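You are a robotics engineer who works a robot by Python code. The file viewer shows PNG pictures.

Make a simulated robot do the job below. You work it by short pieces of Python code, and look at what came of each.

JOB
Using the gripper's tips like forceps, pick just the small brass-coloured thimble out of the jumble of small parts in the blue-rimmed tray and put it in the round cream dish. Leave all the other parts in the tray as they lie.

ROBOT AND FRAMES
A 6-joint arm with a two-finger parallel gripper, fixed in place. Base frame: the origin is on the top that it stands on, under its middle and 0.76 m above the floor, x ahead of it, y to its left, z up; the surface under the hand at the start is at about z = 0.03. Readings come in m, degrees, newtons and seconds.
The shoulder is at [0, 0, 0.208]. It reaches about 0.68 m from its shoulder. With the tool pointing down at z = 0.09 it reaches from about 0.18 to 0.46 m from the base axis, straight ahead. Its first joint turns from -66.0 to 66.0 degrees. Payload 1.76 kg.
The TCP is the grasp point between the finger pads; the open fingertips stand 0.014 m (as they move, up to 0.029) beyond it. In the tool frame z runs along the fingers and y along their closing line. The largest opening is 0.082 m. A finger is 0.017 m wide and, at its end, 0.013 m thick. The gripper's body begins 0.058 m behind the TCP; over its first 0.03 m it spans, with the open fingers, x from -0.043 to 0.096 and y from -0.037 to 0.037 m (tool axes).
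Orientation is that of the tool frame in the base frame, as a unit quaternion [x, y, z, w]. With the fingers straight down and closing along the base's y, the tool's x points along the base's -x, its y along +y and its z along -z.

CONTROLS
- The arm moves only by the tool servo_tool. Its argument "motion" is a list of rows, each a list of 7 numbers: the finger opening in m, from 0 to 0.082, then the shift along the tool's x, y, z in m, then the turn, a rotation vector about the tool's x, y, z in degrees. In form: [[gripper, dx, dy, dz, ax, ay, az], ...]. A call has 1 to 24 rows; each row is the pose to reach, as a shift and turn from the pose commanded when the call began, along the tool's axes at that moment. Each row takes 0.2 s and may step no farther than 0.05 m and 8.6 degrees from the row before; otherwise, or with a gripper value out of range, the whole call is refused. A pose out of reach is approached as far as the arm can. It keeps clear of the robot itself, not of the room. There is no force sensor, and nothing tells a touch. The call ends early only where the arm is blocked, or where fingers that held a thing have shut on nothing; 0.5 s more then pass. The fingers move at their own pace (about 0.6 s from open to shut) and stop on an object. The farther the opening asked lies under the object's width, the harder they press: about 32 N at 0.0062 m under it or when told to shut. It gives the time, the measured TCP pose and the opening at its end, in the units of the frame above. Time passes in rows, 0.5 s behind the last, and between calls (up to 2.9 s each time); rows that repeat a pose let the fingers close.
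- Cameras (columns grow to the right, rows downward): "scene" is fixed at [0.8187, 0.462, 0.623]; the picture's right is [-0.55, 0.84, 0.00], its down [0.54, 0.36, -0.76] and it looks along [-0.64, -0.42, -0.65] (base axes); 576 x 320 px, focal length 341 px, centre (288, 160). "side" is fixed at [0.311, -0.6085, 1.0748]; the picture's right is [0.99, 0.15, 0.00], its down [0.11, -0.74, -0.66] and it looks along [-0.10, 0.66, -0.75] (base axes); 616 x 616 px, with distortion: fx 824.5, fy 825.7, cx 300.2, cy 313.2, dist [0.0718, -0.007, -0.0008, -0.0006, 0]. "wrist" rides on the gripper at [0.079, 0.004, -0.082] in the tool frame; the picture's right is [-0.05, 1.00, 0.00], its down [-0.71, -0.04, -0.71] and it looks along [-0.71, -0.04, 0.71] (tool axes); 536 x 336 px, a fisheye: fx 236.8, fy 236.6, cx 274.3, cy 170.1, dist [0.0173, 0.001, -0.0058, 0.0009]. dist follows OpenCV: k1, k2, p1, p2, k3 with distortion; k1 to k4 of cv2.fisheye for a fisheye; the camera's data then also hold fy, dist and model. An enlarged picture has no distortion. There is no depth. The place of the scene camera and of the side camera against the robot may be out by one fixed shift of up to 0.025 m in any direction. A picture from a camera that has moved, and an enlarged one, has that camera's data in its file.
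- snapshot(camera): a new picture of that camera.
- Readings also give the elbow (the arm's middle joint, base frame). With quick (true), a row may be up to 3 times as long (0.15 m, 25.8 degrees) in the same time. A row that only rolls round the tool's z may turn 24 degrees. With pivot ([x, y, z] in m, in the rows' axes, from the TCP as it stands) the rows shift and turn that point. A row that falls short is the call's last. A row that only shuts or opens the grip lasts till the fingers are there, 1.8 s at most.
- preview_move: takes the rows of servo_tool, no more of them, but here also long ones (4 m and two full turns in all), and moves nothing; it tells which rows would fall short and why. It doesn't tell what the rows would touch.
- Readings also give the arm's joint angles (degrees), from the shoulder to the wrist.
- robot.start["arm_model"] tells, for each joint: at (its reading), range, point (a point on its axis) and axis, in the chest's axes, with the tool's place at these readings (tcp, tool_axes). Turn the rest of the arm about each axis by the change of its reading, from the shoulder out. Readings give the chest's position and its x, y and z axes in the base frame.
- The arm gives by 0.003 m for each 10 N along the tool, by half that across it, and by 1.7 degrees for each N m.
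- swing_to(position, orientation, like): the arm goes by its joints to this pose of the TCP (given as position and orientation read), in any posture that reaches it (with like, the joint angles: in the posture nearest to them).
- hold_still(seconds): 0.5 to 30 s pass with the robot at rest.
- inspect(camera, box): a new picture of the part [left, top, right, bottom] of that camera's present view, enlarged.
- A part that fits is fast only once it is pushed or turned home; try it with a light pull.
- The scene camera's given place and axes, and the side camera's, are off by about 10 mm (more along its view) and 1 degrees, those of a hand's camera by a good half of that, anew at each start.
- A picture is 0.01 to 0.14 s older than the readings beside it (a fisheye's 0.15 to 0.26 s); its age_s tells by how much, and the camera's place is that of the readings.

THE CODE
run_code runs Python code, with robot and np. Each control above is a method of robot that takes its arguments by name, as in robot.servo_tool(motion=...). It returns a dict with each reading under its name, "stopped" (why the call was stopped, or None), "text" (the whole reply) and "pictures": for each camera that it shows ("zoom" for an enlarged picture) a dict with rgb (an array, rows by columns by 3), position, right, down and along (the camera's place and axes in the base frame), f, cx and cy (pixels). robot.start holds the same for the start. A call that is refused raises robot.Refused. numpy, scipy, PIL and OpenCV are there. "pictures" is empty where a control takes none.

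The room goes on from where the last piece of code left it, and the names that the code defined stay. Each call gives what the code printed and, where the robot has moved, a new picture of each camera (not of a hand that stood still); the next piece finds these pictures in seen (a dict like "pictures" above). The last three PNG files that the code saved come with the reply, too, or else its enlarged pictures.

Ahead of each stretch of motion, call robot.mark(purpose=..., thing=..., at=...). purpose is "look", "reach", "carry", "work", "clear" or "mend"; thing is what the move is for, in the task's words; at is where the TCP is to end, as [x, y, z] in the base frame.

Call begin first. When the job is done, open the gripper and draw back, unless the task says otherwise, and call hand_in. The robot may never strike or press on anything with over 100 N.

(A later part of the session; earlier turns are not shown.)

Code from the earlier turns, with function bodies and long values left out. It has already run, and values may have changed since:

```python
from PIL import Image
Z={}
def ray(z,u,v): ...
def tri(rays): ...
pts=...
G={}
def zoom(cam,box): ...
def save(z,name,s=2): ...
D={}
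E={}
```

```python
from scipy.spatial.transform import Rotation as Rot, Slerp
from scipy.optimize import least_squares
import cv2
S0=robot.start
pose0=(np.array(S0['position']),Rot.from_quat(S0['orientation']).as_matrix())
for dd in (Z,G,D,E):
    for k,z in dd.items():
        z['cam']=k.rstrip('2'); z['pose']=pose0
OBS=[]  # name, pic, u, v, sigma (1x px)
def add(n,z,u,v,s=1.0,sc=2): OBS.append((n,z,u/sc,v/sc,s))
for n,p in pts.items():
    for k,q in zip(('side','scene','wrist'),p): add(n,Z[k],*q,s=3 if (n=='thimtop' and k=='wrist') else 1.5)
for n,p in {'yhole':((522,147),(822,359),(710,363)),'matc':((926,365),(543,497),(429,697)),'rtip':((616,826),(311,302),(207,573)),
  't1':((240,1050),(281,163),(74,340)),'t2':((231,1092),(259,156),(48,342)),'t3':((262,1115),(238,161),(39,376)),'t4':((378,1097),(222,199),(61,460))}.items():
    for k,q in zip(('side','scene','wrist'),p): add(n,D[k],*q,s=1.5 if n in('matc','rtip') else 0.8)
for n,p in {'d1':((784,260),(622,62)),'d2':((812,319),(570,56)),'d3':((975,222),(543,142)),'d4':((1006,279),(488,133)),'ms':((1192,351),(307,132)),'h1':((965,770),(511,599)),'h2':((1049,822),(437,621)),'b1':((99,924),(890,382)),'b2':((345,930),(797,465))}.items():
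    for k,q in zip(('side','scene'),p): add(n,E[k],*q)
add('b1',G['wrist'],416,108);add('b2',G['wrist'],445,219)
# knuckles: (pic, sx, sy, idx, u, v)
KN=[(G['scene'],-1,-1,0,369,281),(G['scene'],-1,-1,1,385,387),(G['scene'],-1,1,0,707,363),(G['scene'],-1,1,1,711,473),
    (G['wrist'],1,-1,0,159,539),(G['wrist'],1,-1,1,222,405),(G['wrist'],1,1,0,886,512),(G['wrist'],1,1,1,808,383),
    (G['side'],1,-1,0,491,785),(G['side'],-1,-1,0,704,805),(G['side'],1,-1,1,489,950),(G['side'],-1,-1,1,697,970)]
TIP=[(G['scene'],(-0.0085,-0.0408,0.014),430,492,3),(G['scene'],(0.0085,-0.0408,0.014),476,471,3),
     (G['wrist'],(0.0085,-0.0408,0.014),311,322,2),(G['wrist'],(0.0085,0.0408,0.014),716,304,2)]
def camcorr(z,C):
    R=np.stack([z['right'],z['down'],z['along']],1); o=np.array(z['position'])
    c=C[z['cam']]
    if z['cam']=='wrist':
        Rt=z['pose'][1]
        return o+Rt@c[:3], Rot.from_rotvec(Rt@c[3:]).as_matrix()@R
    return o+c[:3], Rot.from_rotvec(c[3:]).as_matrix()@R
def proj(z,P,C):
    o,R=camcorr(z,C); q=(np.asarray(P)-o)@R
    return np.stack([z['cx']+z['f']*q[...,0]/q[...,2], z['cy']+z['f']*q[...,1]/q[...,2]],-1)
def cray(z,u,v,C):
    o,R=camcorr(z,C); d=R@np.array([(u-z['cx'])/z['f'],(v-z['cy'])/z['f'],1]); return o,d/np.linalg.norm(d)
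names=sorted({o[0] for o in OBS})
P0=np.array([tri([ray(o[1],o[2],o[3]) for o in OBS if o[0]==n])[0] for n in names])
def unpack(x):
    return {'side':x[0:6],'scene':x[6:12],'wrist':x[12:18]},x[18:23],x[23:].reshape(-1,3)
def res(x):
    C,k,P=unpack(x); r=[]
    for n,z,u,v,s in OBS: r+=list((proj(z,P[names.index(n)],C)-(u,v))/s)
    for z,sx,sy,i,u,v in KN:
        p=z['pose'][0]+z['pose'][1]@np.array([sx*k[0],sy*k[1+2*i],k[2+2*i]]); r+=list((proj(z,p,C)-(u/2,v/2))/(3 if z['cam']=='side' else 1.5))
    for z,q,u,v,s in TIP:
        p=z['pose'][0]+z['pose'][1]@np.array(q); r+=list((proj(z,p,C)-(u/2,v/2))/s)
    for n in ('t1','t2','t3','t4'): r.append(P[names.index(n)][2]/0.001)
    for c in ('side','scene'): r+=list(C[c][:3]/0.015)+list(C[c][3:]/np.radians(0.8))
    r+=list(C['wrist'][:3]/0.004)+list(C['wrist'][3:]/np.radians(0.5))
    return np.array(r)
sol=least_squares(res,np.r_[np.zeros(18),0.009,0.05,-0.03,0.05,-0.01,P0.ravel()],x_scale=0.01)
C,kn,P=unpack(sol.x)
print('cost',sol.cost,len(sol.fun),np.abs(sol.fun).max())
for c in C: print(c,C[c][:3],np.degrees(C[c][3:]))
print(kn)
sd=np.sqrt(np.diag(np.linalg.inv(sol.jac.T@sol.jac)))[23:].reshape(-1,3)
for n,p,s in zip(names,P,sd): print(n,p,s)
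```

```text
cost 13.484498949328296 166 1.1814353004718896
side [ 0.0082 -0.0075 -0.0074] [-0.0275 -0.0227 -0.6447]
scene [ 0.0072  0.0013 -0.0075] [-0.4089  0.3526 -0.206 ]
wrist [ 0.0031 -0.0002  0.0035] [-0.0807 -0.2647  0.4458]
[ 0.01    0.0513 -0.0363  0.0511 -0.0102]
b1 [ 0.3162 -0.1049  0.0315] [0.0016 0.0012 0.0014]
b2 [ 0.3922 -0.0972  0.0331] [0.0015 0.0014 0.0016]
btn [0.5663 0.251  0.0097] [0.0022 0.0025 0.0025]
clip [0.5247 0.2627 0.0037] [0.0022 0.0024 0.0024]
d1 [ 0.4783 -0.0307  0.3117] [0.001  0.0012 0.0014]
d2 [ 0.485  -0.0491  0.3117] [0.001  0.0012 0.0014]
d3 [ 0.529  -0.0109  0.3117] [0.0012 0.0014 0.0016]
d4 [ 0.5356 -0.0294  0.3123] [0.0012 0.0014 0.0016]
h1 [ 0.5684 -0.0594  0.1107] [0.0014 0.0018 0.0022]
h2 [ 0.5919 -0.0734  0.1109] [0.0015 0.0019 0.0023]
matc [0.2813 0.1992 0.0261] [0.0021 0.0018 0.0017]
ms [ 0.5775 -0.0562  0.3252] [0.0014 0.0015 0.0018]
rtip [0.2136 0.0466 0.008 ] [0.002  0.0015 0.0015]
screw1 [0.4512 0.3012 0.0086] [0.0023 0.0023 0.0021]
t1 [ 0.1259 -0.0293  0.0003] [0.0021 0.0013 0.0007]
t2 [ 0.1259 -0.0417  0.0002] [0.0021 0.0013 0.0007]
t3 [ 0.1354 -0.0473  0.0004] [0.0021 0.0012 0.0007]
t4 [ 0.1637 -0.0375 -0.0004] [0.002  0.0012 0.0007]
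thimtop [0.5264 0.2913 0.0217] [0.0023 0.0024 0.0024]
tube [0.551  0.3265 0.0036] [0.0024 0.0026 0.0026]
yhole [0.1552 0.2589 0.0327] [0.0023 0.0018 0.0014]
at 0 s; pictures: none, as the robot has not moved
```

```python
def t2(*obs):
    p,e=tri([cray(z,u/2,v/2,C) for z,u,v in obs]); return p
def onz(z,u,v,h,sc=2):
    o,d=cray(z,u/sc,v/sc,C); return o+d*(h-o[2])/d[2]
def rect(z,cx,cy,h,half=0.06,n=720):
    xs=np.linspace(cx-half,cx+half,n); ys=np.linspace(cy+half,cy-half,n)
    X,Y=np.meshgrid(xs,ys); uv=proj(z,np.stack([X,Y,np.full_like(X,h)],-1),C).astype(np.float32)-0.5
    im=cv2.remap(z['rgb'],uv[...,0],uv[...,1],cv2.INTER_CUBIC)
    for g in np.arange(np.ceil((cx-half)*100),(cx+half)*100):
        u=int((g/100-cx+half)/2/half*n); cv2.line(im,(u,0),(u,8),(255,255,0),1); cv2.putText(im,f'{g:.0f}',(u-8,22),0,0.4,(255,255,0),1)
    for g in np.arange(np.ceil((cy-half)*100),(cy+half)*100):
        v=int((cy+half-g/100)/2/half*n); cv2.line(im,(0,v),(8,v),(255,255,0),1); cv2.putText(im,f'{g:.0f}',(10,v+4),0,0.4,(255,255,0),1)
    return im
a=rect(Z['side'],0.525,0.29,0.003);b=rect(Z['scene'],0.525,0.29,0.003)
Image.fromarray(np.hstack([a,b])).save('r.png')
# thimble base ring
for z,pp in ((Z['side'],[(530,605),(657,615),(592,660)]),(Z['scene'],[(513,350),(616,347),(565,396)])):
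    print([onz(z,u,v,0.0037) for u,v in pp])
print('top',[onz(Z['scene'],u,v,0.0217) for u,v in ((538,287),(594,287))])
# handle top face ends
print('handle',t2((Z['side'],461,511),(Z['scene'],641,213)),t2((Z['side'],481,541),(Z['scene'],589,215)))
print('stick',t2((Z['side'],728,543),(Z['scene'],562,456)),t2((Z['side'],708,570),(Z['scene'],543,421)))
# dish
for h in (0.025,0.03,0.035):
    A=np.array([onz(D['side'],u,v,h) for u,v in ((143,440),(499,428),(325,296),(320,582))]);B=np.array([onz(D['scene'],u,v,h) for u,v in ((508,217),(736,232),(615,154),(628,293))])
    def circ(A):
        s=least_squares(lambda c:np.hypot(A[:,0]-c[0],A[:,1]-c[1])-c[2],[*A.mean(0)[:2],0.04]);return s.x
    print(h,circ(A),circ(B))
print('dish floor',t2((D['side'],328,490),(D['scene'],618,266)), onz(D['side'],233,490,0.005),onz(D['side'],424,488,0.005))
save(Z['side']['rgb'][220:400,50:400],'c1.png',4); save(Z['scene']['rgb'][70:250,220:400],'c2.png',5)
```

```text
[array([0.5184, 0.2911, 0.0037]), array([0.5353, 0.2916, 0.0037]), array([0.5264, 0.2825, 0.0037])]
[array([0.5314, 0.2846, 0.0037]), array([0.5219, 0.2984, 0.0037]), array([0.5336, 0.2959, 0.0037])]
top [array([0.5288, 0.2874, 0.0217]), array([0.5239, 0.2949, 0.0217])]
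handle [0.5068 0.2936 0.0184] [0.5104 0.2874 0.0187]
stick [0.5443 0.302  0.0079] [0.5413 0.2964 0.0084]
0.025 [0.1146 0.1517 0.0502] [0.107  0.1429 0.051 ]
0.03 [0.1156 0.148  0.05  ] [0.1131 0.1457 0.0505]
0.035 [0.1165 0.1443 0.0498] [0.1192 0.1484 0.0501]
dish floor [0.116  0.147  0.0065] [0.0894 0.1439 0.005 ] [0.1431 0.152  0.005 ]
at 0 s; pictures: r.png, c1.png, c2.png
```

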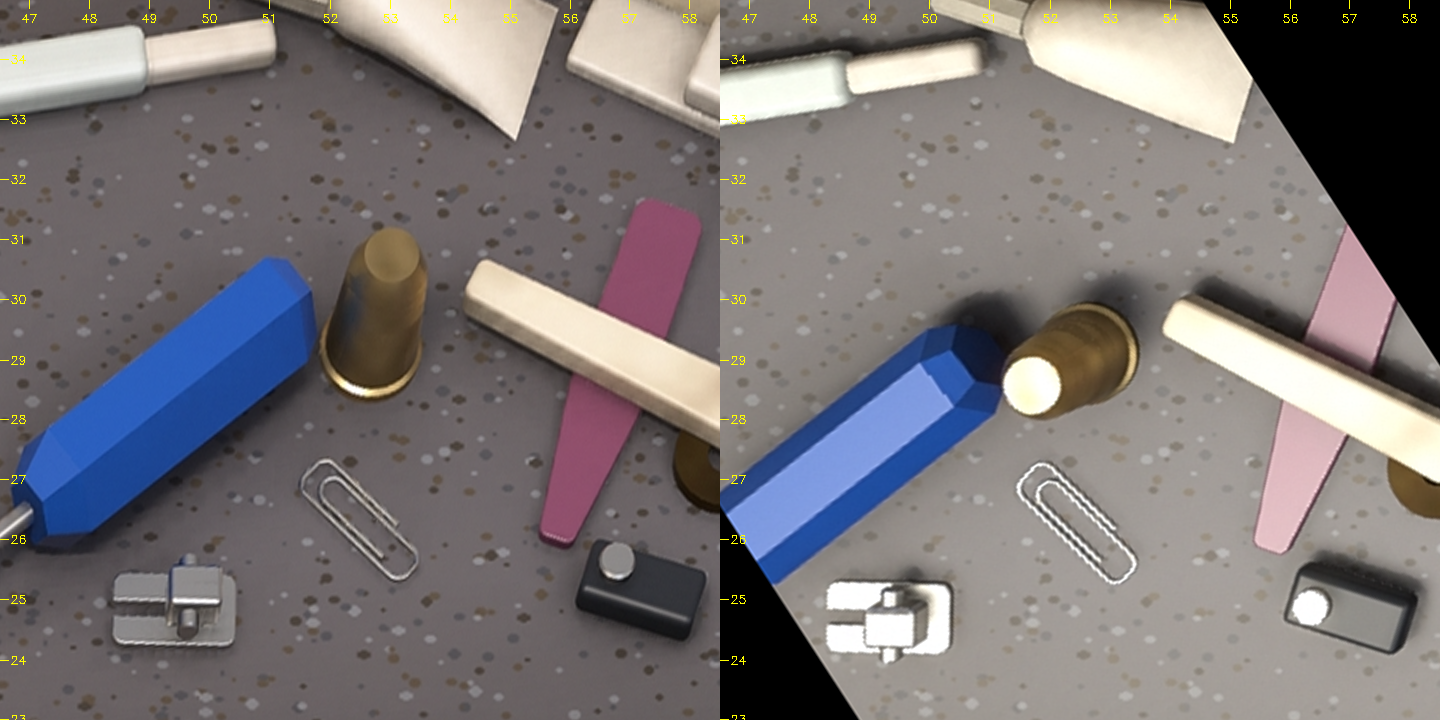

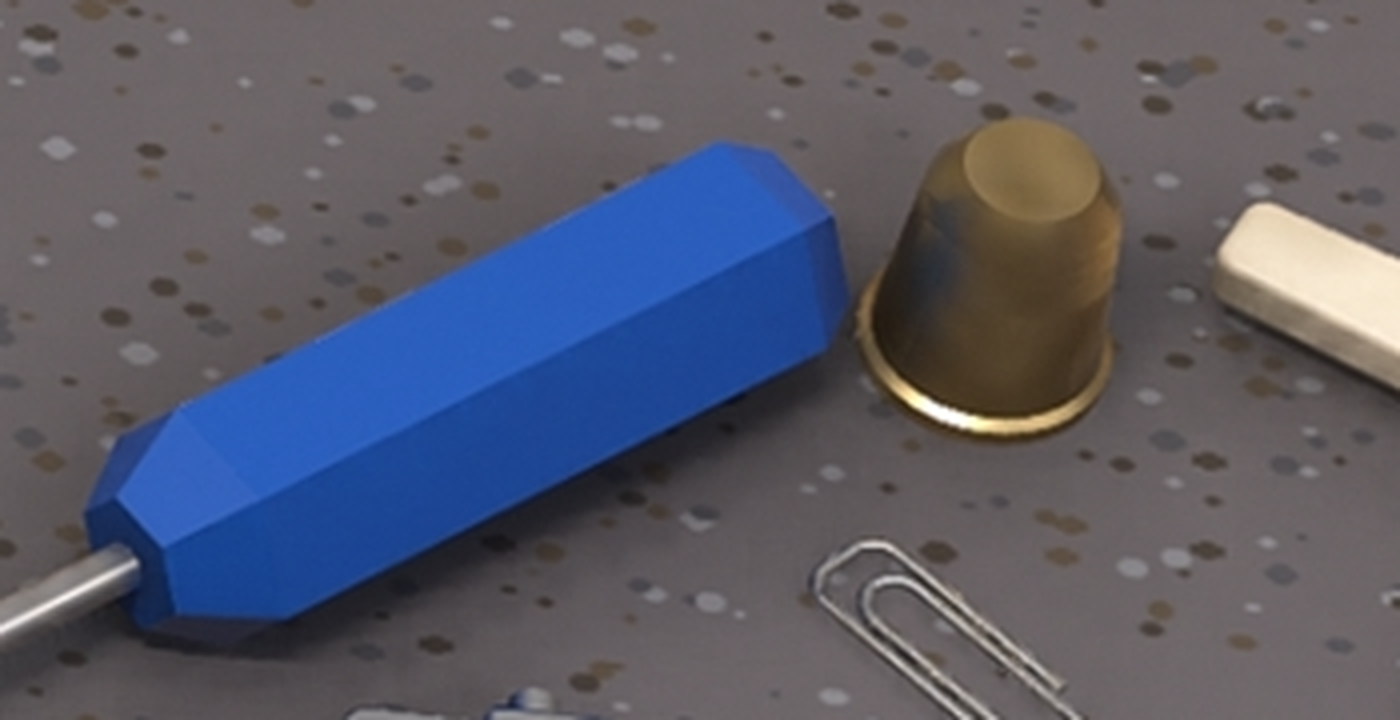

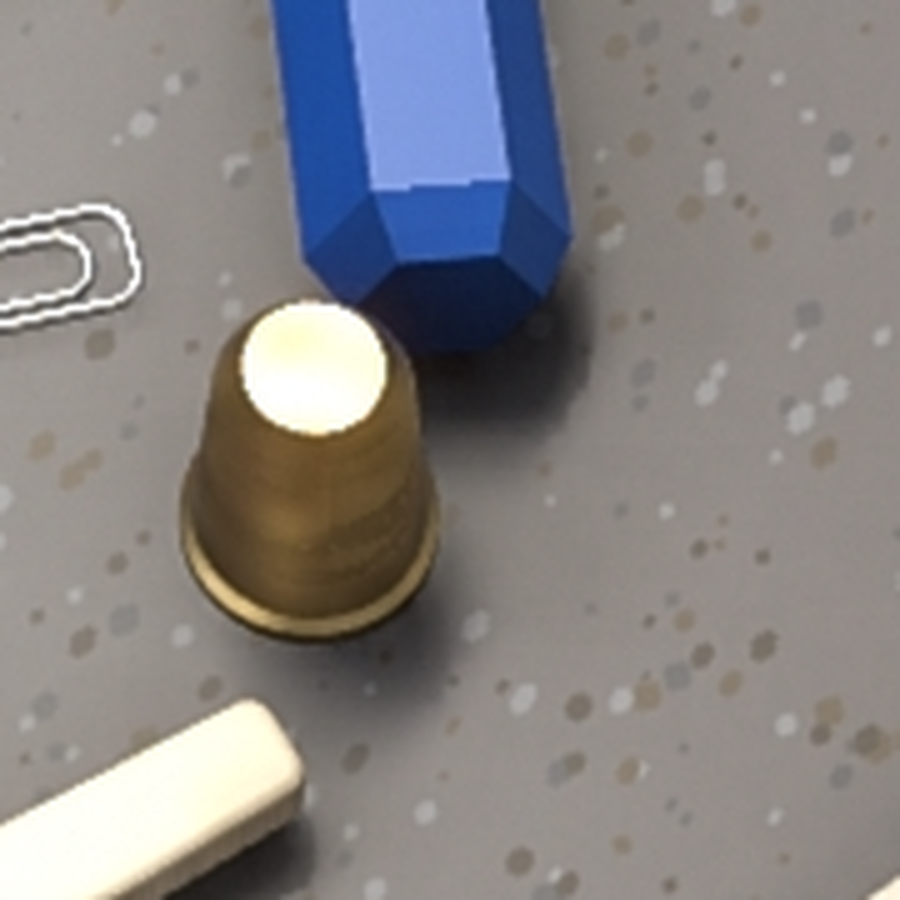

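```python
AM=S0['arm_model']; chest=np.array(S0['chest position'])
at=np.array(AM['at']);rng=np.array(AM['range']);PT=np.array(AM['point']);AX=np.array(AM['axis'])
JI=[0,1,3,4,5,6]
def fk(q,full=False):
    R=np.eye(3);t=np.zeros(3);js=[]
    for i,a in zip(JI,q):
        js.append(R@PT[i]+t+chest)
        Ri=Rot.from_rotvec(AX[i]/np.linalg.norm(AX[i])*np.radians(a-at[i])).as_matrix()
        t=t+R@(PT[i]-Ri@PT[i]);R=R@Ri
    p=R@np.array(AM['tcp'])+t+chest;Rt=R@np.array(AM['tool_axes']).T
    return (p,Rt,js) if full else (p,Rt)
def ik(p,R,q0):
    def f(q):
        a,b=fk(q);return np.r_[(a-p)*1000,np.degrees(Rot.from_matrix(b@R.T).as_rotvec())*3]
    s=least_squares(f,np.clip(q0,rng[JI,0]+.1,rng[JI,1]-.1),bounds=(rng[JI,0],rng[JI,1]));return s.x,np.linalg.norm(s.fun)
def ori(psi,th):
    return Rot.from_euler('z',psi,degrees=True).as_matrix()@Rot.from_euler('y',180-th,degrees=True).as_matrix()
TH=np.array([0.5266,0.2913,0.003])
# handle vertices from crops
def cs(u,v): return (Z['side'],2*(50+u/4),2*(220+v/4))
def cc(u,v): return (Z['scene'],2*(220+u/5),2*(70+v/5))
hv=[t2(cs(722,141),cc(511,179)),t2(cs(806,228),cc(374,192)),t2(cs(828,348),cc(302,260)),t2(cs(836,214),cc(399,262)),t2(cs(772,151),cc(498,255)),t2(cs(852,303),cc(347,310))]
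print(np.array(hv))
ax=np.array([np.cos(np.radians(38)),np.sin(np.radians(38)),0])
hv.append(hv[0]+hv[1]-hv[2]); hv[-1][2]=hv[2][2]; hv.append(hv[3]+hv[4]-hv[5]); hv[-1][2]=hv[5][2]
HV=np.vstack([hv,np.array(hv)-0.04*ax])
HP=np.vstack([HV[i]*(1-s)+HV[j]*s for i in range(len(HV)) for j in range(i) for s in np.linspace(0,1,15)])
def grasp_pose(psi,th,du=0,h=0.0075,tip=0.029,c=TH):
    R=ori(psi,th);u=np.array([np.cos(np.radians(psi)),np.sin(np.radians(psi)),0])
    corner=np.array([c[0],c[1],h])+du*u
    return corner-R@np.array([0.0085,0,tip]),R
def clear(p,R,Pts):
    q=(Pts-p)@R;q[:,1]=abs(q[:,1])
    lo=np.array([-0.0085,0.006,-0.04]);hi=np.array([0.0085,0.028,0.029])
    return np.linalg.norm(np.maximum(0,np.maximum(lo-q,q-hi)),axis=1).min()
for psi in (0,10,15,20,29):
    for th in (35,38,40,43):
        p,R=grasp_pose(psi,th);q,e=ik(p,R,[-30,70,30,0,40,0])
        print(psi,th,p,q.round(0),round(e,1),'clear',round(clear(p,R,HP)*1000,1),'cam',p+R@[0.087,0.004,-0.074])
for psi in (100,110,120,130,140,160):
    p,R=grasp_pose(psi,38,h=0.011,c=(0.116,0.147));q,e=ik(p,R,[-10,20,120,40,60,-100])
    print('dish',psi,p,q.round(0),round(e,1),'cam',p+R@[0.087,0.004,-0.074])
M={'side':zoom('side',[20,20,360,360]),'scene':zoom('scene',[280,0,532,140]),'cam':zoom('side',[220,255,330,365])}
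for k,z in M.items():
    z['cam']='scene' if k=='scene' else 'side';save(z,f'm_{k}.png')
```

```text
[[0.5066 0.2939 0.0185]
 [0.5121 0.2869 0.0185]
 [0.5148 0.2832 0.0107]
 [0.5145 0.2903 0.0164]
 [0.5104 0.2954 0.0162]
 [0.5164 0.2875 0.0107]]
0 35 [0.5169 0.2913 0.0361] [-38.  85.  14.  28.  45.  11.] 16.2 clear 5.8 cam [0.4032 0.2953 0.0468]
0 38 [0.5154 0.2913 0.0356] [-39.  85.  15.  30.  42.  10.] 11.5 clear 4.9 cam [0.4013 0.2953 0.0403]
0 40 [0.5145 0.2913 0.0352] [-40.  86.  15.  31.  40.  10.] 8.5 clear 4.4 cam [0.4003 0.2953 0.0359]
0 43 [0.513  0.2913 0.0345] [-41.  86.  15.  33.  38.  10.] 4.2 clear 3.5 cam [0.3989 0.2953 0.0293]
10 35 [0.5171 0.2896 0.0361] [-35.  85.  13.  20.  46.   6.] 6.9 clear 6.5 cam [0.4044 0.2738 0.0468]
10 38 [0.5156 0.2894 0.0356] [-36.  85.  13.  22.  44.   6.] 1.0 clear 5.7 cam [0.4025 0.2735 0.0403]
10 40 [0.5147 0.2892 0.0352] [-37.  78.  28.  21.  35.   9.] 0.0 clear 5.3 cam [0.4015 0.2733 0.0359]
10 43 [0.5132 0.2889 0.0345] [-37.  74.  38.  20.  27.  11.] 0.0 clear 4.5 cam [0.4002 0.2731 0.0293]
15 35 [0.5173 0.2888 0.0361] [-34.  85.  13.  16.  47.   4.] 3.3 clear 5.8 cam [0.4064 0.2632 0.0468]
15 38 [0.5158 0.2884 0.0356] [-34.  78.  28.  15.  37.   6.] 0.0 clear 5.1 cam [0.4046 0.2627 0.0403]
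15 40 [0.5149 0.2882 0.0352] [-35.  74.  36.  14.  31.   8.] 0.0 clear 4.6 cam [0.4035 0.2625 0.0359]
15 43 [0.5135 0.2878 0.0345] [-35.  71.  44.  15.  23.   9.] 0.0 clear 3.8 cam [0.4023 0.2621 0.0293]
20 35 [0.5175 0.288  0.0361] [-32.  85.  12.  10.  48.   2.] 0.7 clear 5.1 cam [0.4093 0.2529 0.0468]
20 38 [0.5161 0.2875 0.0356] [-32.  75.  33.   9.  34.   5.] 0.0 clear 4.4 cam [0.4075 0.2522 0.0403]
20 40 [0.5152 0.2872 0.0352] [-33.  72.  40.   9.  28.   5.] 0.0 clear 3.9 cam [0.4065 0.2518 0.0359]
20 43 [0.5139 0.2867 0.0345] [-33.  69.  47.   9.  21.   6.] 0.0 clear 3.2 cam [0.4053 0.2514 0.0293]
29 35 [0.5181 0.2866 0.0361] [-29.  80.  21.  -0.  43.  -0.] 0.0 clear 4.1 cam [0.4167 0.235  0.0468]
29 38 [0.5168 0.2859 0.0356] [-29.  73.  36.  -0.  32.  -0.] 0.0 clear 3.4 cam [0.4151 0.2341 0.0403]
29 40 [0.516  0.2854 0.0352] [-29.  71.  42.  -0.  27.  -0.] 0.0 clear 2.9 cam [0.4142 0.2335 0.0359]
29 43 [0.5147 0.2847 0.0345] [-29.  68.  49.  -0.  19.  -0.] 0.0 clear 2.2 cam [0.413  0.2329 0.0293]
dish 100 [0.1179 0.136  0.0391] [  3.  21. 147. -40.  25. -92.] 28.3 cam [0.1338 0.0229 0.0438]
dish 110 [0.1198 0.1365 0.0391] [  2.  20. 147. -39.  27. -99.] 13.4 cam [0.1551 0.0279 0.0438]
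dish 120 [0.1216 0.1373 0.0391] [  -1.   19.  147.  -38.   29. -105.] 0.0 cam [0.1752 0.0365 0.0438]
dish 130 [0.1232 0.1385 0.0391] [  -4.   22.  141.  -38.   35. -108.] 0.0 cam [0.1935 0.0485 0.0438]
dish 140 [0.1245 0.1398 0.0391] [  -8.   24.  136.  -38.   41. -112.] 0.0 cam [0.2094 0.0634 0.0438]
dish 160 [0.1265 0.1432 0.0391] [ -16.   29.  126.  -36.   52. -120.] 0.0 cam [0.2323 0.1004 0.0438]
at 0 s; pictures: m_side.png, m_scene.png, m_cam.png
```

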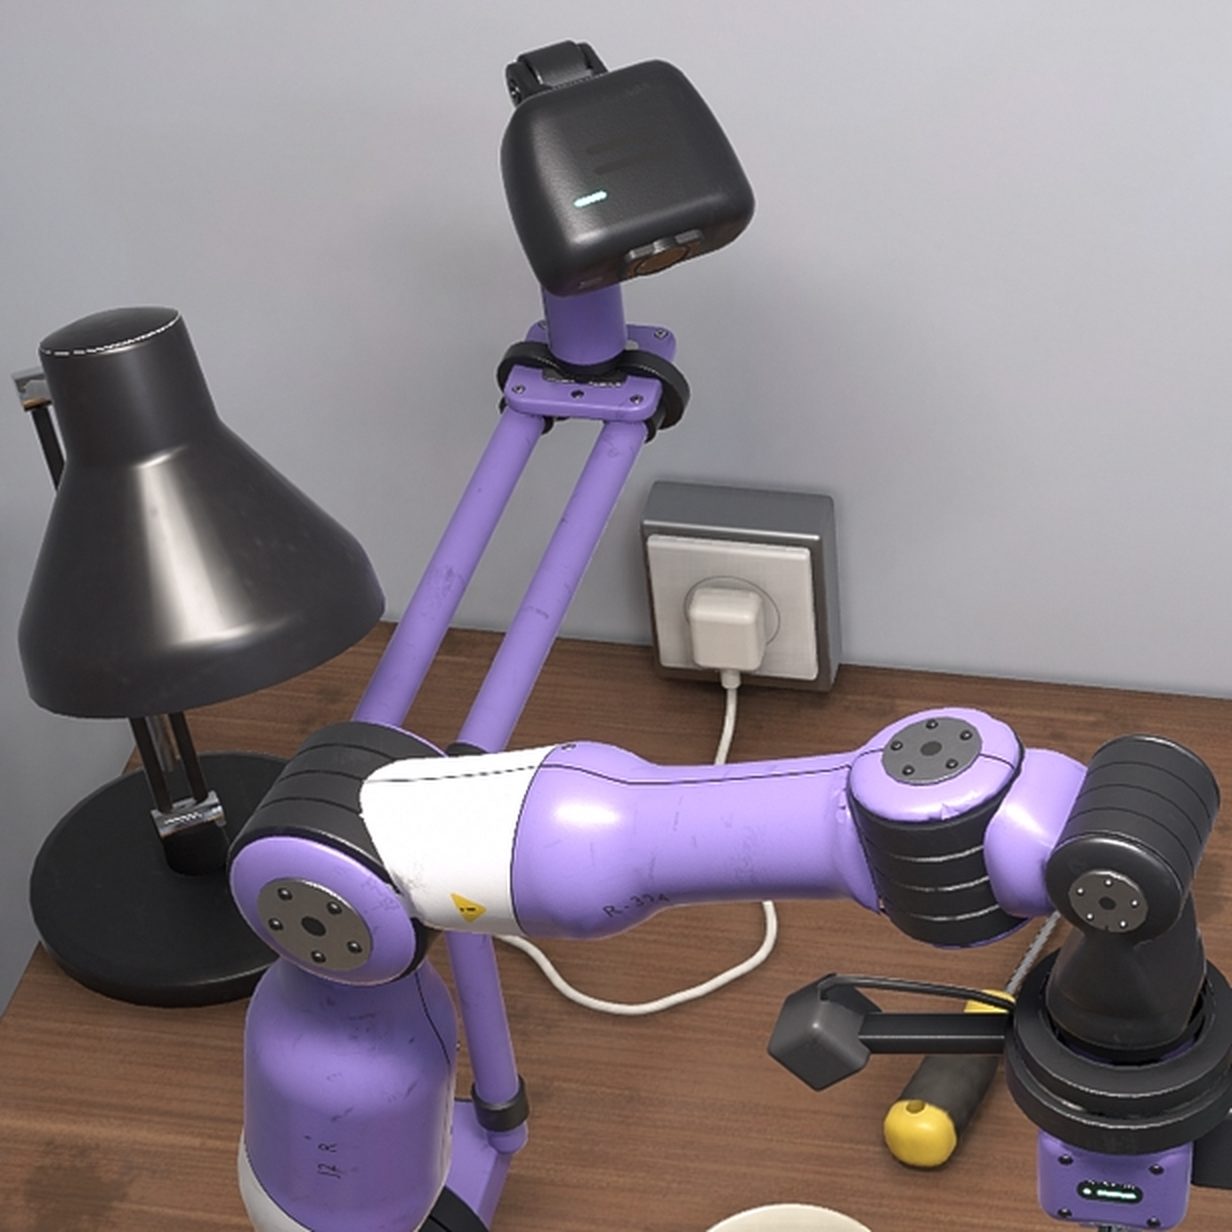

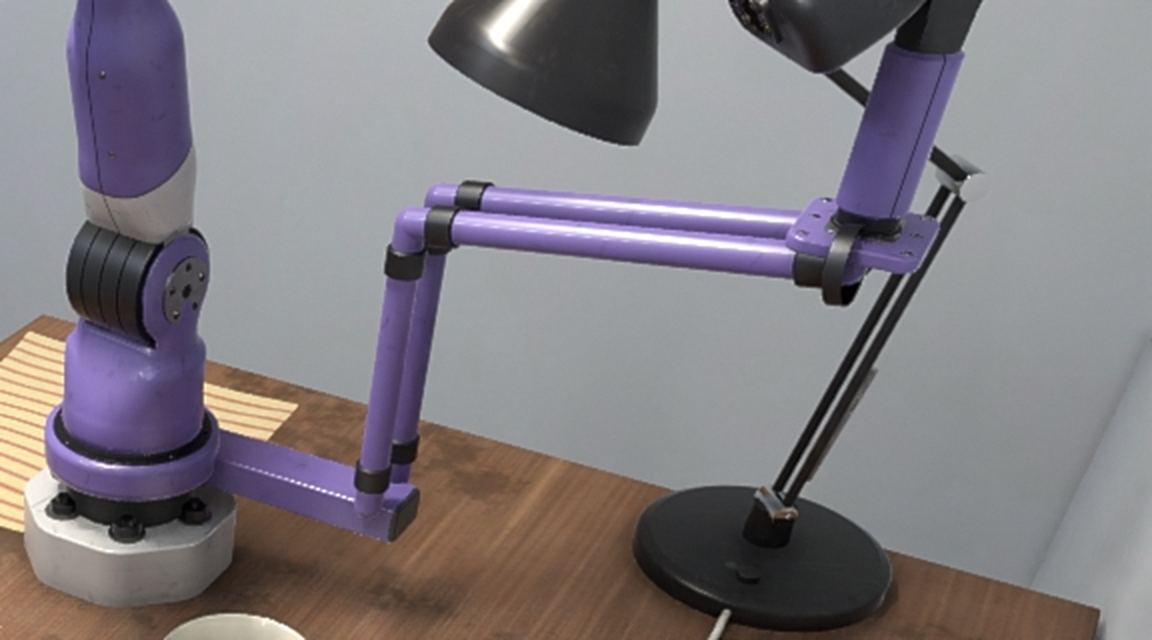

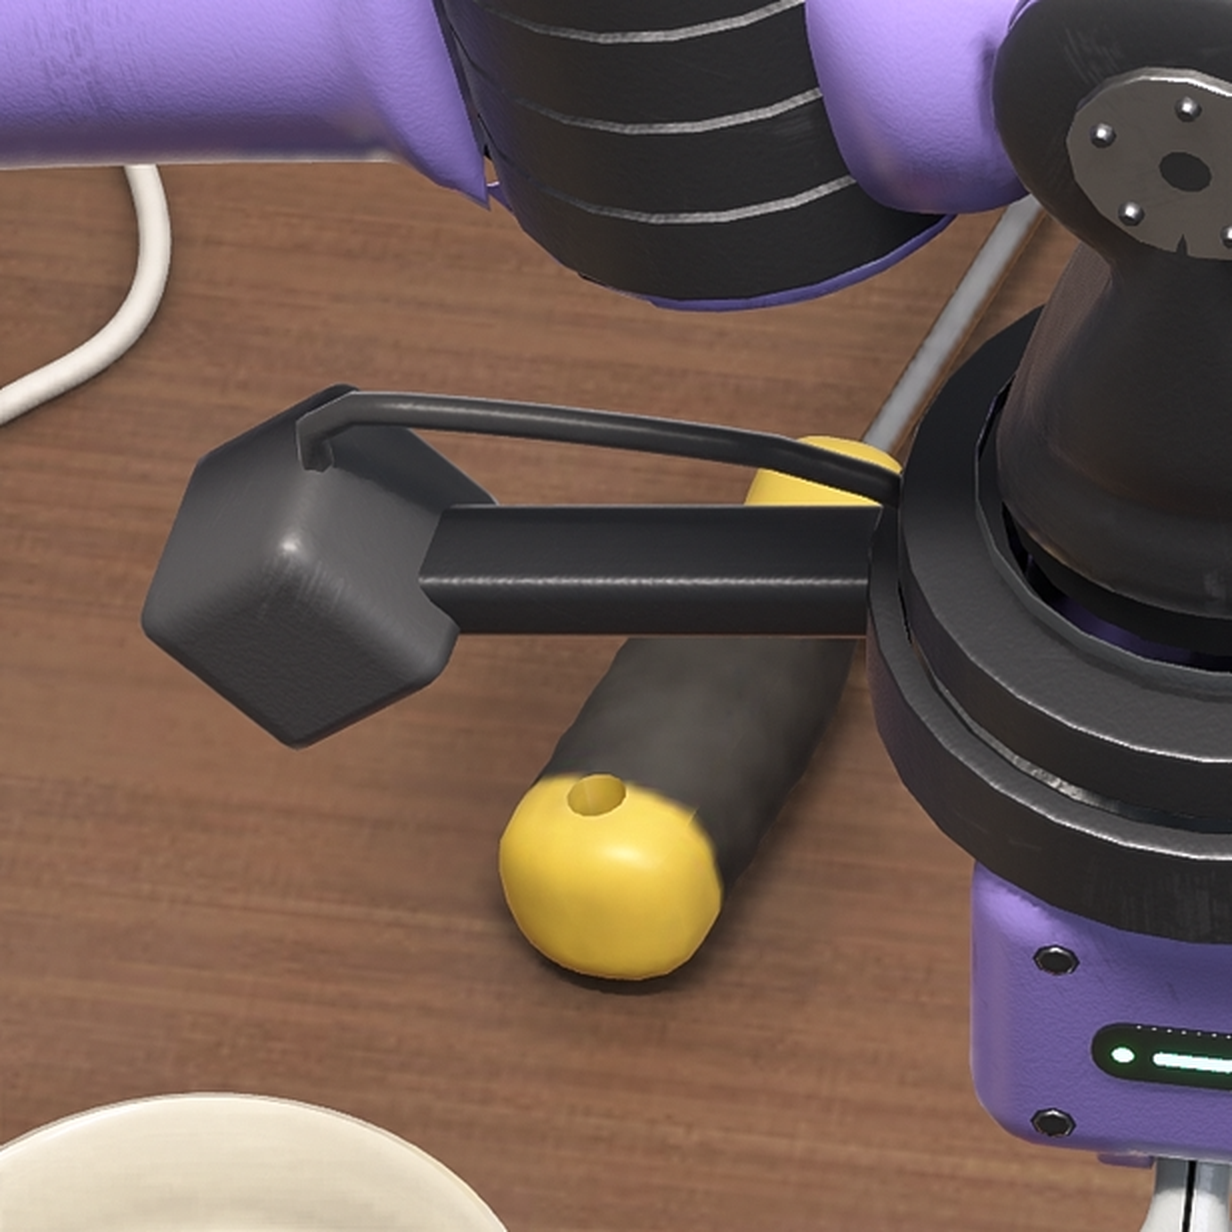

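```python
def t2e(*obs):
    p,e=tri([cray(z,u/2,v/2,C) for z,u,v in obs]); return p,round(e[0],4)
for n,a,b in [('pl near+x',(637,399),(806,234)),('pl nearmid',(577,394),(818,217)),('pl near-x',(519,388),(826,202)),('pl far+x',(661,333),(906,253)),('collar',(500,1108),(372,478)),
  ('lamp bracket',(187,820),(776,502)),('lamp elbow',(45,385),(962,178)),('shade',(200,625),(545,65))]:
    p,e=t2e((M['side'],*a),(M['scene'],*b));print(n,p,e,'r',np.hypot(*p[:2]).round(3),'az',np.degrees(np.arctan2(p[1],p[0])).round(1))
# wrist camera body's -y face corners in the tool frame
for u,v in ((143,625),(297,748),(450,665),(290,545)):
    o,d=cray(M['cam'],u/2,v/2,C); y=pose0[0][1]+0.004-0.012; p=o+d*(y-o[1])/d[1]; print((p-pose0[0])@pose0[1])
```

```text
pl near+x [0.0278 0.3756 0.3232] 0.0003 r 0.377 az 85.8
pl nearmid [0.0026 0.3757 0.3231] 0.0003 r 0.376 az 89.6
pl near-x [-0.0214  0.375   0.3232] 0.0006 r 0.376 az 93.3
pl far+x [0.0285 0.4197 0.3245] 0.0001 r 0.421 az 86.1
collar [-0.0061  0.1707  0.1082] 0.0006 r 0.171 az 92.0
lamp bracket [-0.2246  0.3818  0.0475] 0.002 r 0.443 az 120.5
lamp elbow [-0.2532  0.4189  0.2713] 0.0001 r 0.489 az 121.1
shade [-0.0986  0.2004  0.338 ] 0.0025 r 0.223 az 116.2
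[ 0.1025 -0.008  -0.1013]
[ 0.0886 -0.008  -0.0858]
[ 0.0733 -0.008  -0.1001]
[ 0.0878 -0.008  -0.1147]
at 0 s; pictures: none, as the robot has not moved
```

```python
cmd=[pose0[0].copy(),pose0[1].copy()]
def rows_for(path):
    p0,R0=cmd
    return [[float(g),*map(float,R0.T@(p-p0)),*map(float,np.degrees(Rot.from_matrix(R0.T@R).as_rotvec()))] for g,p,R in path]
def check(path,q0):
    pp,RR=cmd;q=np.array(q0,float)
    for g,p,R in path:
        q,e=ik(p,R,q)
        print(round(g,4),p,'step',round(np.linalg.norm(p-pp),4),round(np.degrees(Rot.from_matrix(RR.T@R).magnitude()),1),q.round(0),round(e,1),'cam',(p+R@[0.088,0.004,-0.08]).round(3));pp,RR=p,R
def bez(Pc,n,ease=0.6):
    Pc=np.array(Pc);t=np.linspace(0,1,400)[:,None]
    B=(1-t)**3*Pc[0]+3*t*(1-t)**2*Pc[1]+3*t*t*(1-t)*Pc[2]+t**3*Pc[3]
    L=np.r_[0,np.cumsum(np.linalg.norm(np.diff(B,axis=0),axis=1))];L/=L[-1]
    u=np.arange(1,n+1)/n;s=(1-ease)*u+ease*(3*u*u-2*u**3)
    return np.stack([np.interp(s,L,B[:,i]) for i in range(3)],1),s
PSI,THT=15,39
pg,Rg=grasp_pose(PSI,THT)
pre=pg+[0,0,0.032]
B,s=bez([cmd[0],cmd[0]+[0.05,0.14,-0.02],pre+[-0.02,-0.02,0.13],pre],16,0.8)
sl=Slerp([0,1],Rot.from_matrix([cmd[1],Rg]))
path=[(max(0.030,0.082-0.013*(i+1)),b,sl(min(1,t/0.9)).as_matrix()) for i,(b,t) in enumerate(zip(B,s))]
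check(path,at[JI])
print(robot.preview_move(motion=rows_for(path+[(0.03,pg,Rg)]))['text'])
```

```text
0.069 [ 0.2771 -0.0348  0.3159] step 0.0109 1.0 [  7.   3.  75.   1. 101.  -9.] 0.0 cam [ 0.188 -0.032  0.395]
0.056 [ 0.2844 -0.0174  0.3126] step 0.0192 1.8 [ 3.  3. 76.  4. 98. -8.] 0.0 cam [ 0.193 -0.015  0.389]
0.043 [0.2956 0.0057 0.3072] step 0.0263 2.4 [-2.  3. 77.  7. 95. -7.] 0.0 cam [0.201 0.006 0.38 ]
0.03 [0.3107 0.033  0.2992] step 0.0322 2.9 [ -9.   5.  77.  17.  90. -11.] 0.0 cam [0.213 0.031 0.367]
0.03 [0.3292 0.0631 0.2884] step 0.0369 3.4 [-12.   7.  78.   4.  84.   4.] 0.0 cam [0.228 0.059 0.351]
0.03 [0.3506 0.0947 0.2748] step 0.0405 3.7 [-17.  11.  77.   8.  78.   4.] 0.0 cam [0.246 0.088 0.331]
0.03 [0.374  0.1267 0.2585] step 0.0429 3.9 [-22.  16.  75.  10.  71.   5.] 0.0 cam [0.266 0.117 0.308]
0.03 [0.3985 0.158  0.2396] step 0.044 4.0 [-25.  22.  72.  12.  65.   6.] 0.0 cam [0.288 0.145 0.281]
0.03 [0.4231 0.1877 0.2182] step 0.044 4.0 [-28.  29.  68.  13.  58.   6.] 0.0 cam [0.31  0.172 0.253]
0.03 [0.4465 0.2148 0.1948] step 0.0429 3.9 [-30.  36.  63.  14.  52.   6.] 0.0 cam [0.332 0.196 0.222]
0.03 [0.4678 0.2385 0.1697] step 0.0405 3.7 [-32.  43.  58.  14.  46.   6.] 0.0 cam [0.353 0.217 0.19 ]
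0.03 [0.4858 0.2578 0.1439] step 0.0369 3.4 [-33.  50.  53.  15.  41.   6.] 0.0 cam [0.37  0.233 0.157]
0.03 [0.4995 0.2721 0.1186] step 0.0322 2.9 [-34.  57.  49.  15.  37.   6.] 0.0 cam [0.384 0.246 0.126]
0.03 [0.5085 0.2814 0.0957] step 0.0263 0.5 [-34.  64.  41.  15.  37.   6.] 0.0 cam [0.393 0.255 0.103]
0.03 [0.5134 0.2863 0.0779] step 0.0191 0.0 [-34.  69.  35.  15.  37.   6.] 0.0 cam [0.398 0.259 0.085]
0.03 [0.5154 0.2883 0.0674] step 0.0109 0.0 [-35.  72.  32.  15.  37.   6.] 0.0 cam [0.4   0.261 0.074]
every row is in reach
at 0 s; pictures: scene, wrist, side
```

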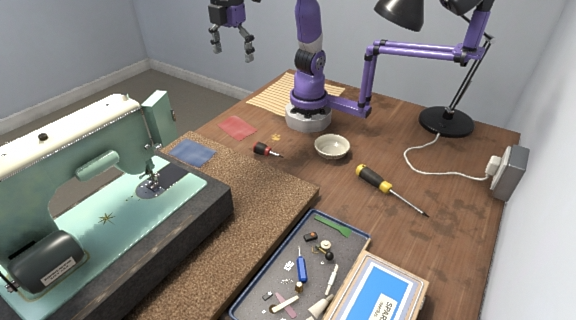

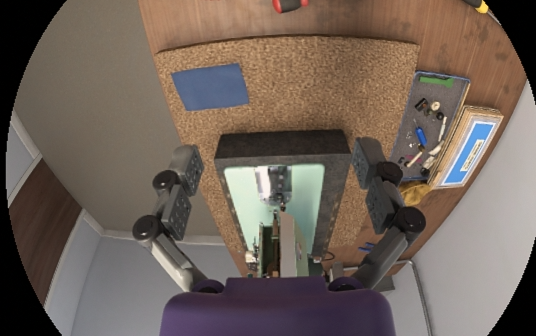

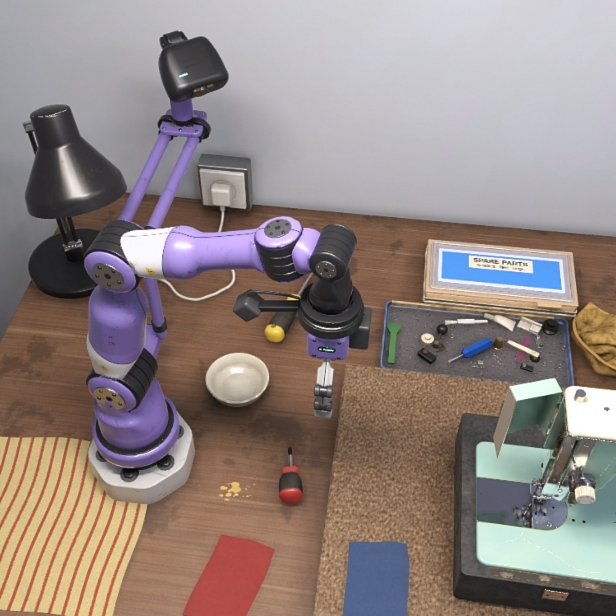

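```python
qpre,_=ik(pre,Rg,[-35,72,32,15,37,6]);q0=at[JI]
def ss(x): x=np.clip(x,0,1);return 3*x*x-2*x**3
path=[];q=q0.copy()
for i,(b,t) in enumerate(zip(B,s)):
    w=min(1,t/0.9)
    if w>=1: R=Rg
    else:
        j4=q0[3]+(qpre[3]-q0[3])*ss((w-0.2)/0.8);j6=q0[5]+(qpre[5]-q0[5])*w
        tot=(q0[1]+q0[2]+q0[4])*(1-w)+(qpre[1]+qpre[2]+qpre[4])*w
        mk=lambda a:np.array([a[0],a[1],a[2],j4,tot-a[1]-a[2],j6])
        q=mk(least_squares(lambda a:(fk(mk(a))[0]-b)*1000,q[:3]).x);R=Rot.from_matrix(fk(q)[1]).as_matrix()
    path.append((max(0.030,0.082-0.013*(i+1)),b,R))
check(path,q0)
pv=robot.preview_move(motion=rows_for(path))['text'];print(pv)
def go(path):
    r=robot.servo_tool(motion=rows_for(path)); print(r['text'],r['stopped'])
    cmd[0],cmd[1]=np.array(path[-1][1]),np.array(path[-1][2])
    print('err',np.array(r['position'])-cmd[0],np.degrees((Rot.from_quat(r['orientation'])*Rot.from_matrix(cmd[1]).inv()).as_rotvec()))
    return r
if 'every row is in reach' in pv:
    robot.mark(purpose='reach',thing='small brass-coloured thimble',at=[float(v) for v in pre])
    r1=go(path)
```

```text
0.069 [ 0.2771 -0.0348  0.3159] step 0.0109 2.1 [  7.   3.  75.  -1. 101.  -8.] 0.0 cam [ 0.188 -0.033  0.394]
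0.056 [ 0.2844 -0.0174  0.3126] step 0.0192 3.4 [ 4.  3. 77. -1. 98. -8.] 0.0 cam [ 0.193 -0.021  0.389]
0.043 [0.2956 0.0057 0.3072] step 0.0263 4.3 [-1.  3. 78. -1. 95. -7.] 0.0 cam [ 0.202 -0.004  0.38 ]
0.03 [0.3107 0.033  0.2992] step 0.0322 4.8 [-6.  5. 78. -1. 90. -6.] 0.0 cam [0.214 0.017 0.367]
0.03 [0.3292 0.0631 0.2884] step 0.0369 4.5 [-11.   7.  78.  -0.  84.  -5.] 0.0 cam [0.23  0.041 0.351]
0.03 [0.3506 0.0947 0.2748] step 0.0405 3.9 [-15.  11.  77.   1.  78.  -3.] 0.0 cam [0.249 0.068 0.331]
0.03 [0.374  0.1267 0.2585] step 0.0429 3.7 [-20.  16.  75.   3.  72.  -2.] 0.0 cam [0.27  0.097 0.308]
0.03 [0.3985 0.158  0.2396] step 0.044 3.7 [-24.  22.  72.   6.  65.  -1.] 0.0 cam [0.291 0.128 0.282]
0.03 [0.4231 0.1877 0.2182] step 0.044 3.9 [-27.  28.  68.   9.  58.   1.] 0.0 cam [0.313 0.158 0.253]
0.03 [0.4465 0.2148 0.1948] step 0.0429 3.9 [-30.  36.  64.  12.  52.   2.] 0.0 cam [0.334 0.187 0.222]
0.03 [0.4678 0.2385 0.1697] step 0.0405 3.7 [-32.  43.  58.  14.  47.   4.] 0.0 cam [0.354 0.211 0.19 ]
0.03 [0.4858 0.2578 0.1439] step 0.0369 3.3 [-33.  51.  53.  15.  42.   5.] 0.0 cam [0.371 0.231 0.157]
0.03 [0.4995 0.2721 0.1186] step 0.0322 2.8 [-34.  57.  48.  15.  37.   6.] 0.0 cam [0.384 0.246 0.126]
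0.03 [0.5085 0.2814 0.0957] step 0.0263 0.6 [-34.  64.  41.  15.  37.   6.] 0.0 cam [0.393 0.255 0.103]
0.03 [0.5134 0.2863 0.0779] step 0.0191 0.0 [-34.  69.  35.  15.  37.   6.] 0.0 cam [0.398 0.259 0.085]
0.03 [0.5154 0.2883 0.0674] step 0.0109 0.0 [-35.  72.  32.  15.  37.   6.] 0.0 cam [0.4   0.261 0.074]
every row is in reach
t: 3.6
position: [0.5168, 0.2874, 0.0664]
orientation: [-0.125, 0.934, 0.043, 0.332]
grip_width: 0.0297
joint angles: [-34.4, 71.9, 0.0, 32.7, 15.2, 37.0, 5.7]
elbow: [0.1869, 0.129, 0.2591]
joints allow a turn about the tool's z of: [160.0, -170.0]
chest position: [-0.0002, -0.0, 0.2072]
chest axes: [[1.0, 0.0, 0.0], [0.0, 1.0, 0.0], [0.0, 0.0, 1.0]] None
err [ 0.0014 -0.0009 -0.001 ] [-0.1178 -0.152   0.1912]
at 4 s; pictures: scene, wrist, side
```

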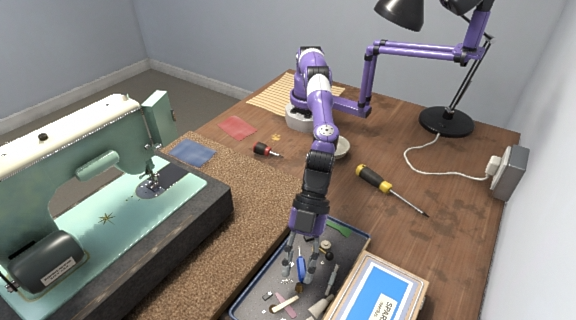

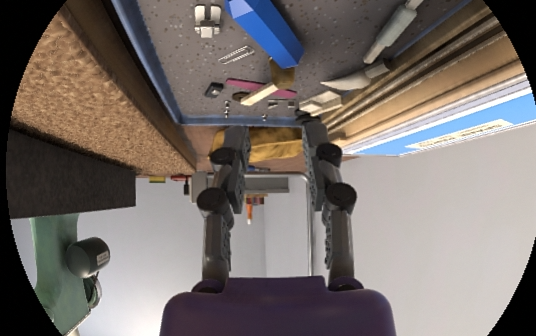

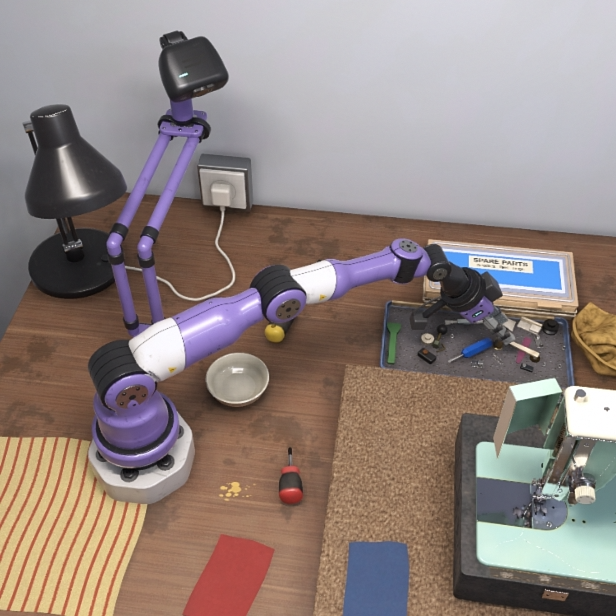

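```python
def zoomp(cam,box):
    r=robot.inspect(camera=cam,box=[int(b) for b in box]);z=r['pictures']['zoom'];z['cam']=cam
    rr=r if 'position' in r else last
    z['pose']=(np.array(rr['position']),Rot.from_quat(rr['orientation']).as_matrix());return z
last=r1
H={'side':zoomp('side',[450,296,550,396]),'scene':zoomp('scene',[252,246,348,300]),'wrist':zoomp('wrist',[190,0,370,180])}
def overlay(z,g,tip,C,s=2):
    im=np.array(Image.fromarray(z['rgb']).resize((z['rgb'].shape[1]*s,z['rgb'].shape[0]*s),Image.LANCZOS));p,R=z['pose']
    for sy in (-1,1):
        for sx in (-1,1):
            for q,col in (((sx*0.0085,sy*g/2,tip),(255,0,0)),((sx*kn[0],sy*(g/2+kn[3]-0.0408),tip-0.014+kn[4]),(0,255,0))):
                cv2.circle(im,tuple(int(round(v)) for v in proj(z,p+R@np.array(q),C)*s),3,col,-1)
    cv2.circle(im,tuple(int(round(v)) for v in proj(z,[TH[0],TH[1],TH[2]+0.0187],C)*s),3,(0,255,255),-1)
    return im
for k,z in H.items():
    print(z['pose'][0],z['position']);Image.fromarray(overlay(z,0.0297,0.0284,C)).save(f'h_{k}.png')
```

```text
[0.5168 0.2874 0.0664] [ 0.311  -0.6085  1.0748]
[0.5168 0.2874 0.0664] [0.8187 0.462  0.623 ]
[0.5168 0.2874 0.0664] [0.4066 0.2615 0.0812]
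at 4 s; pictures: h_side.png, h_scene.png, h_wrist.png
```

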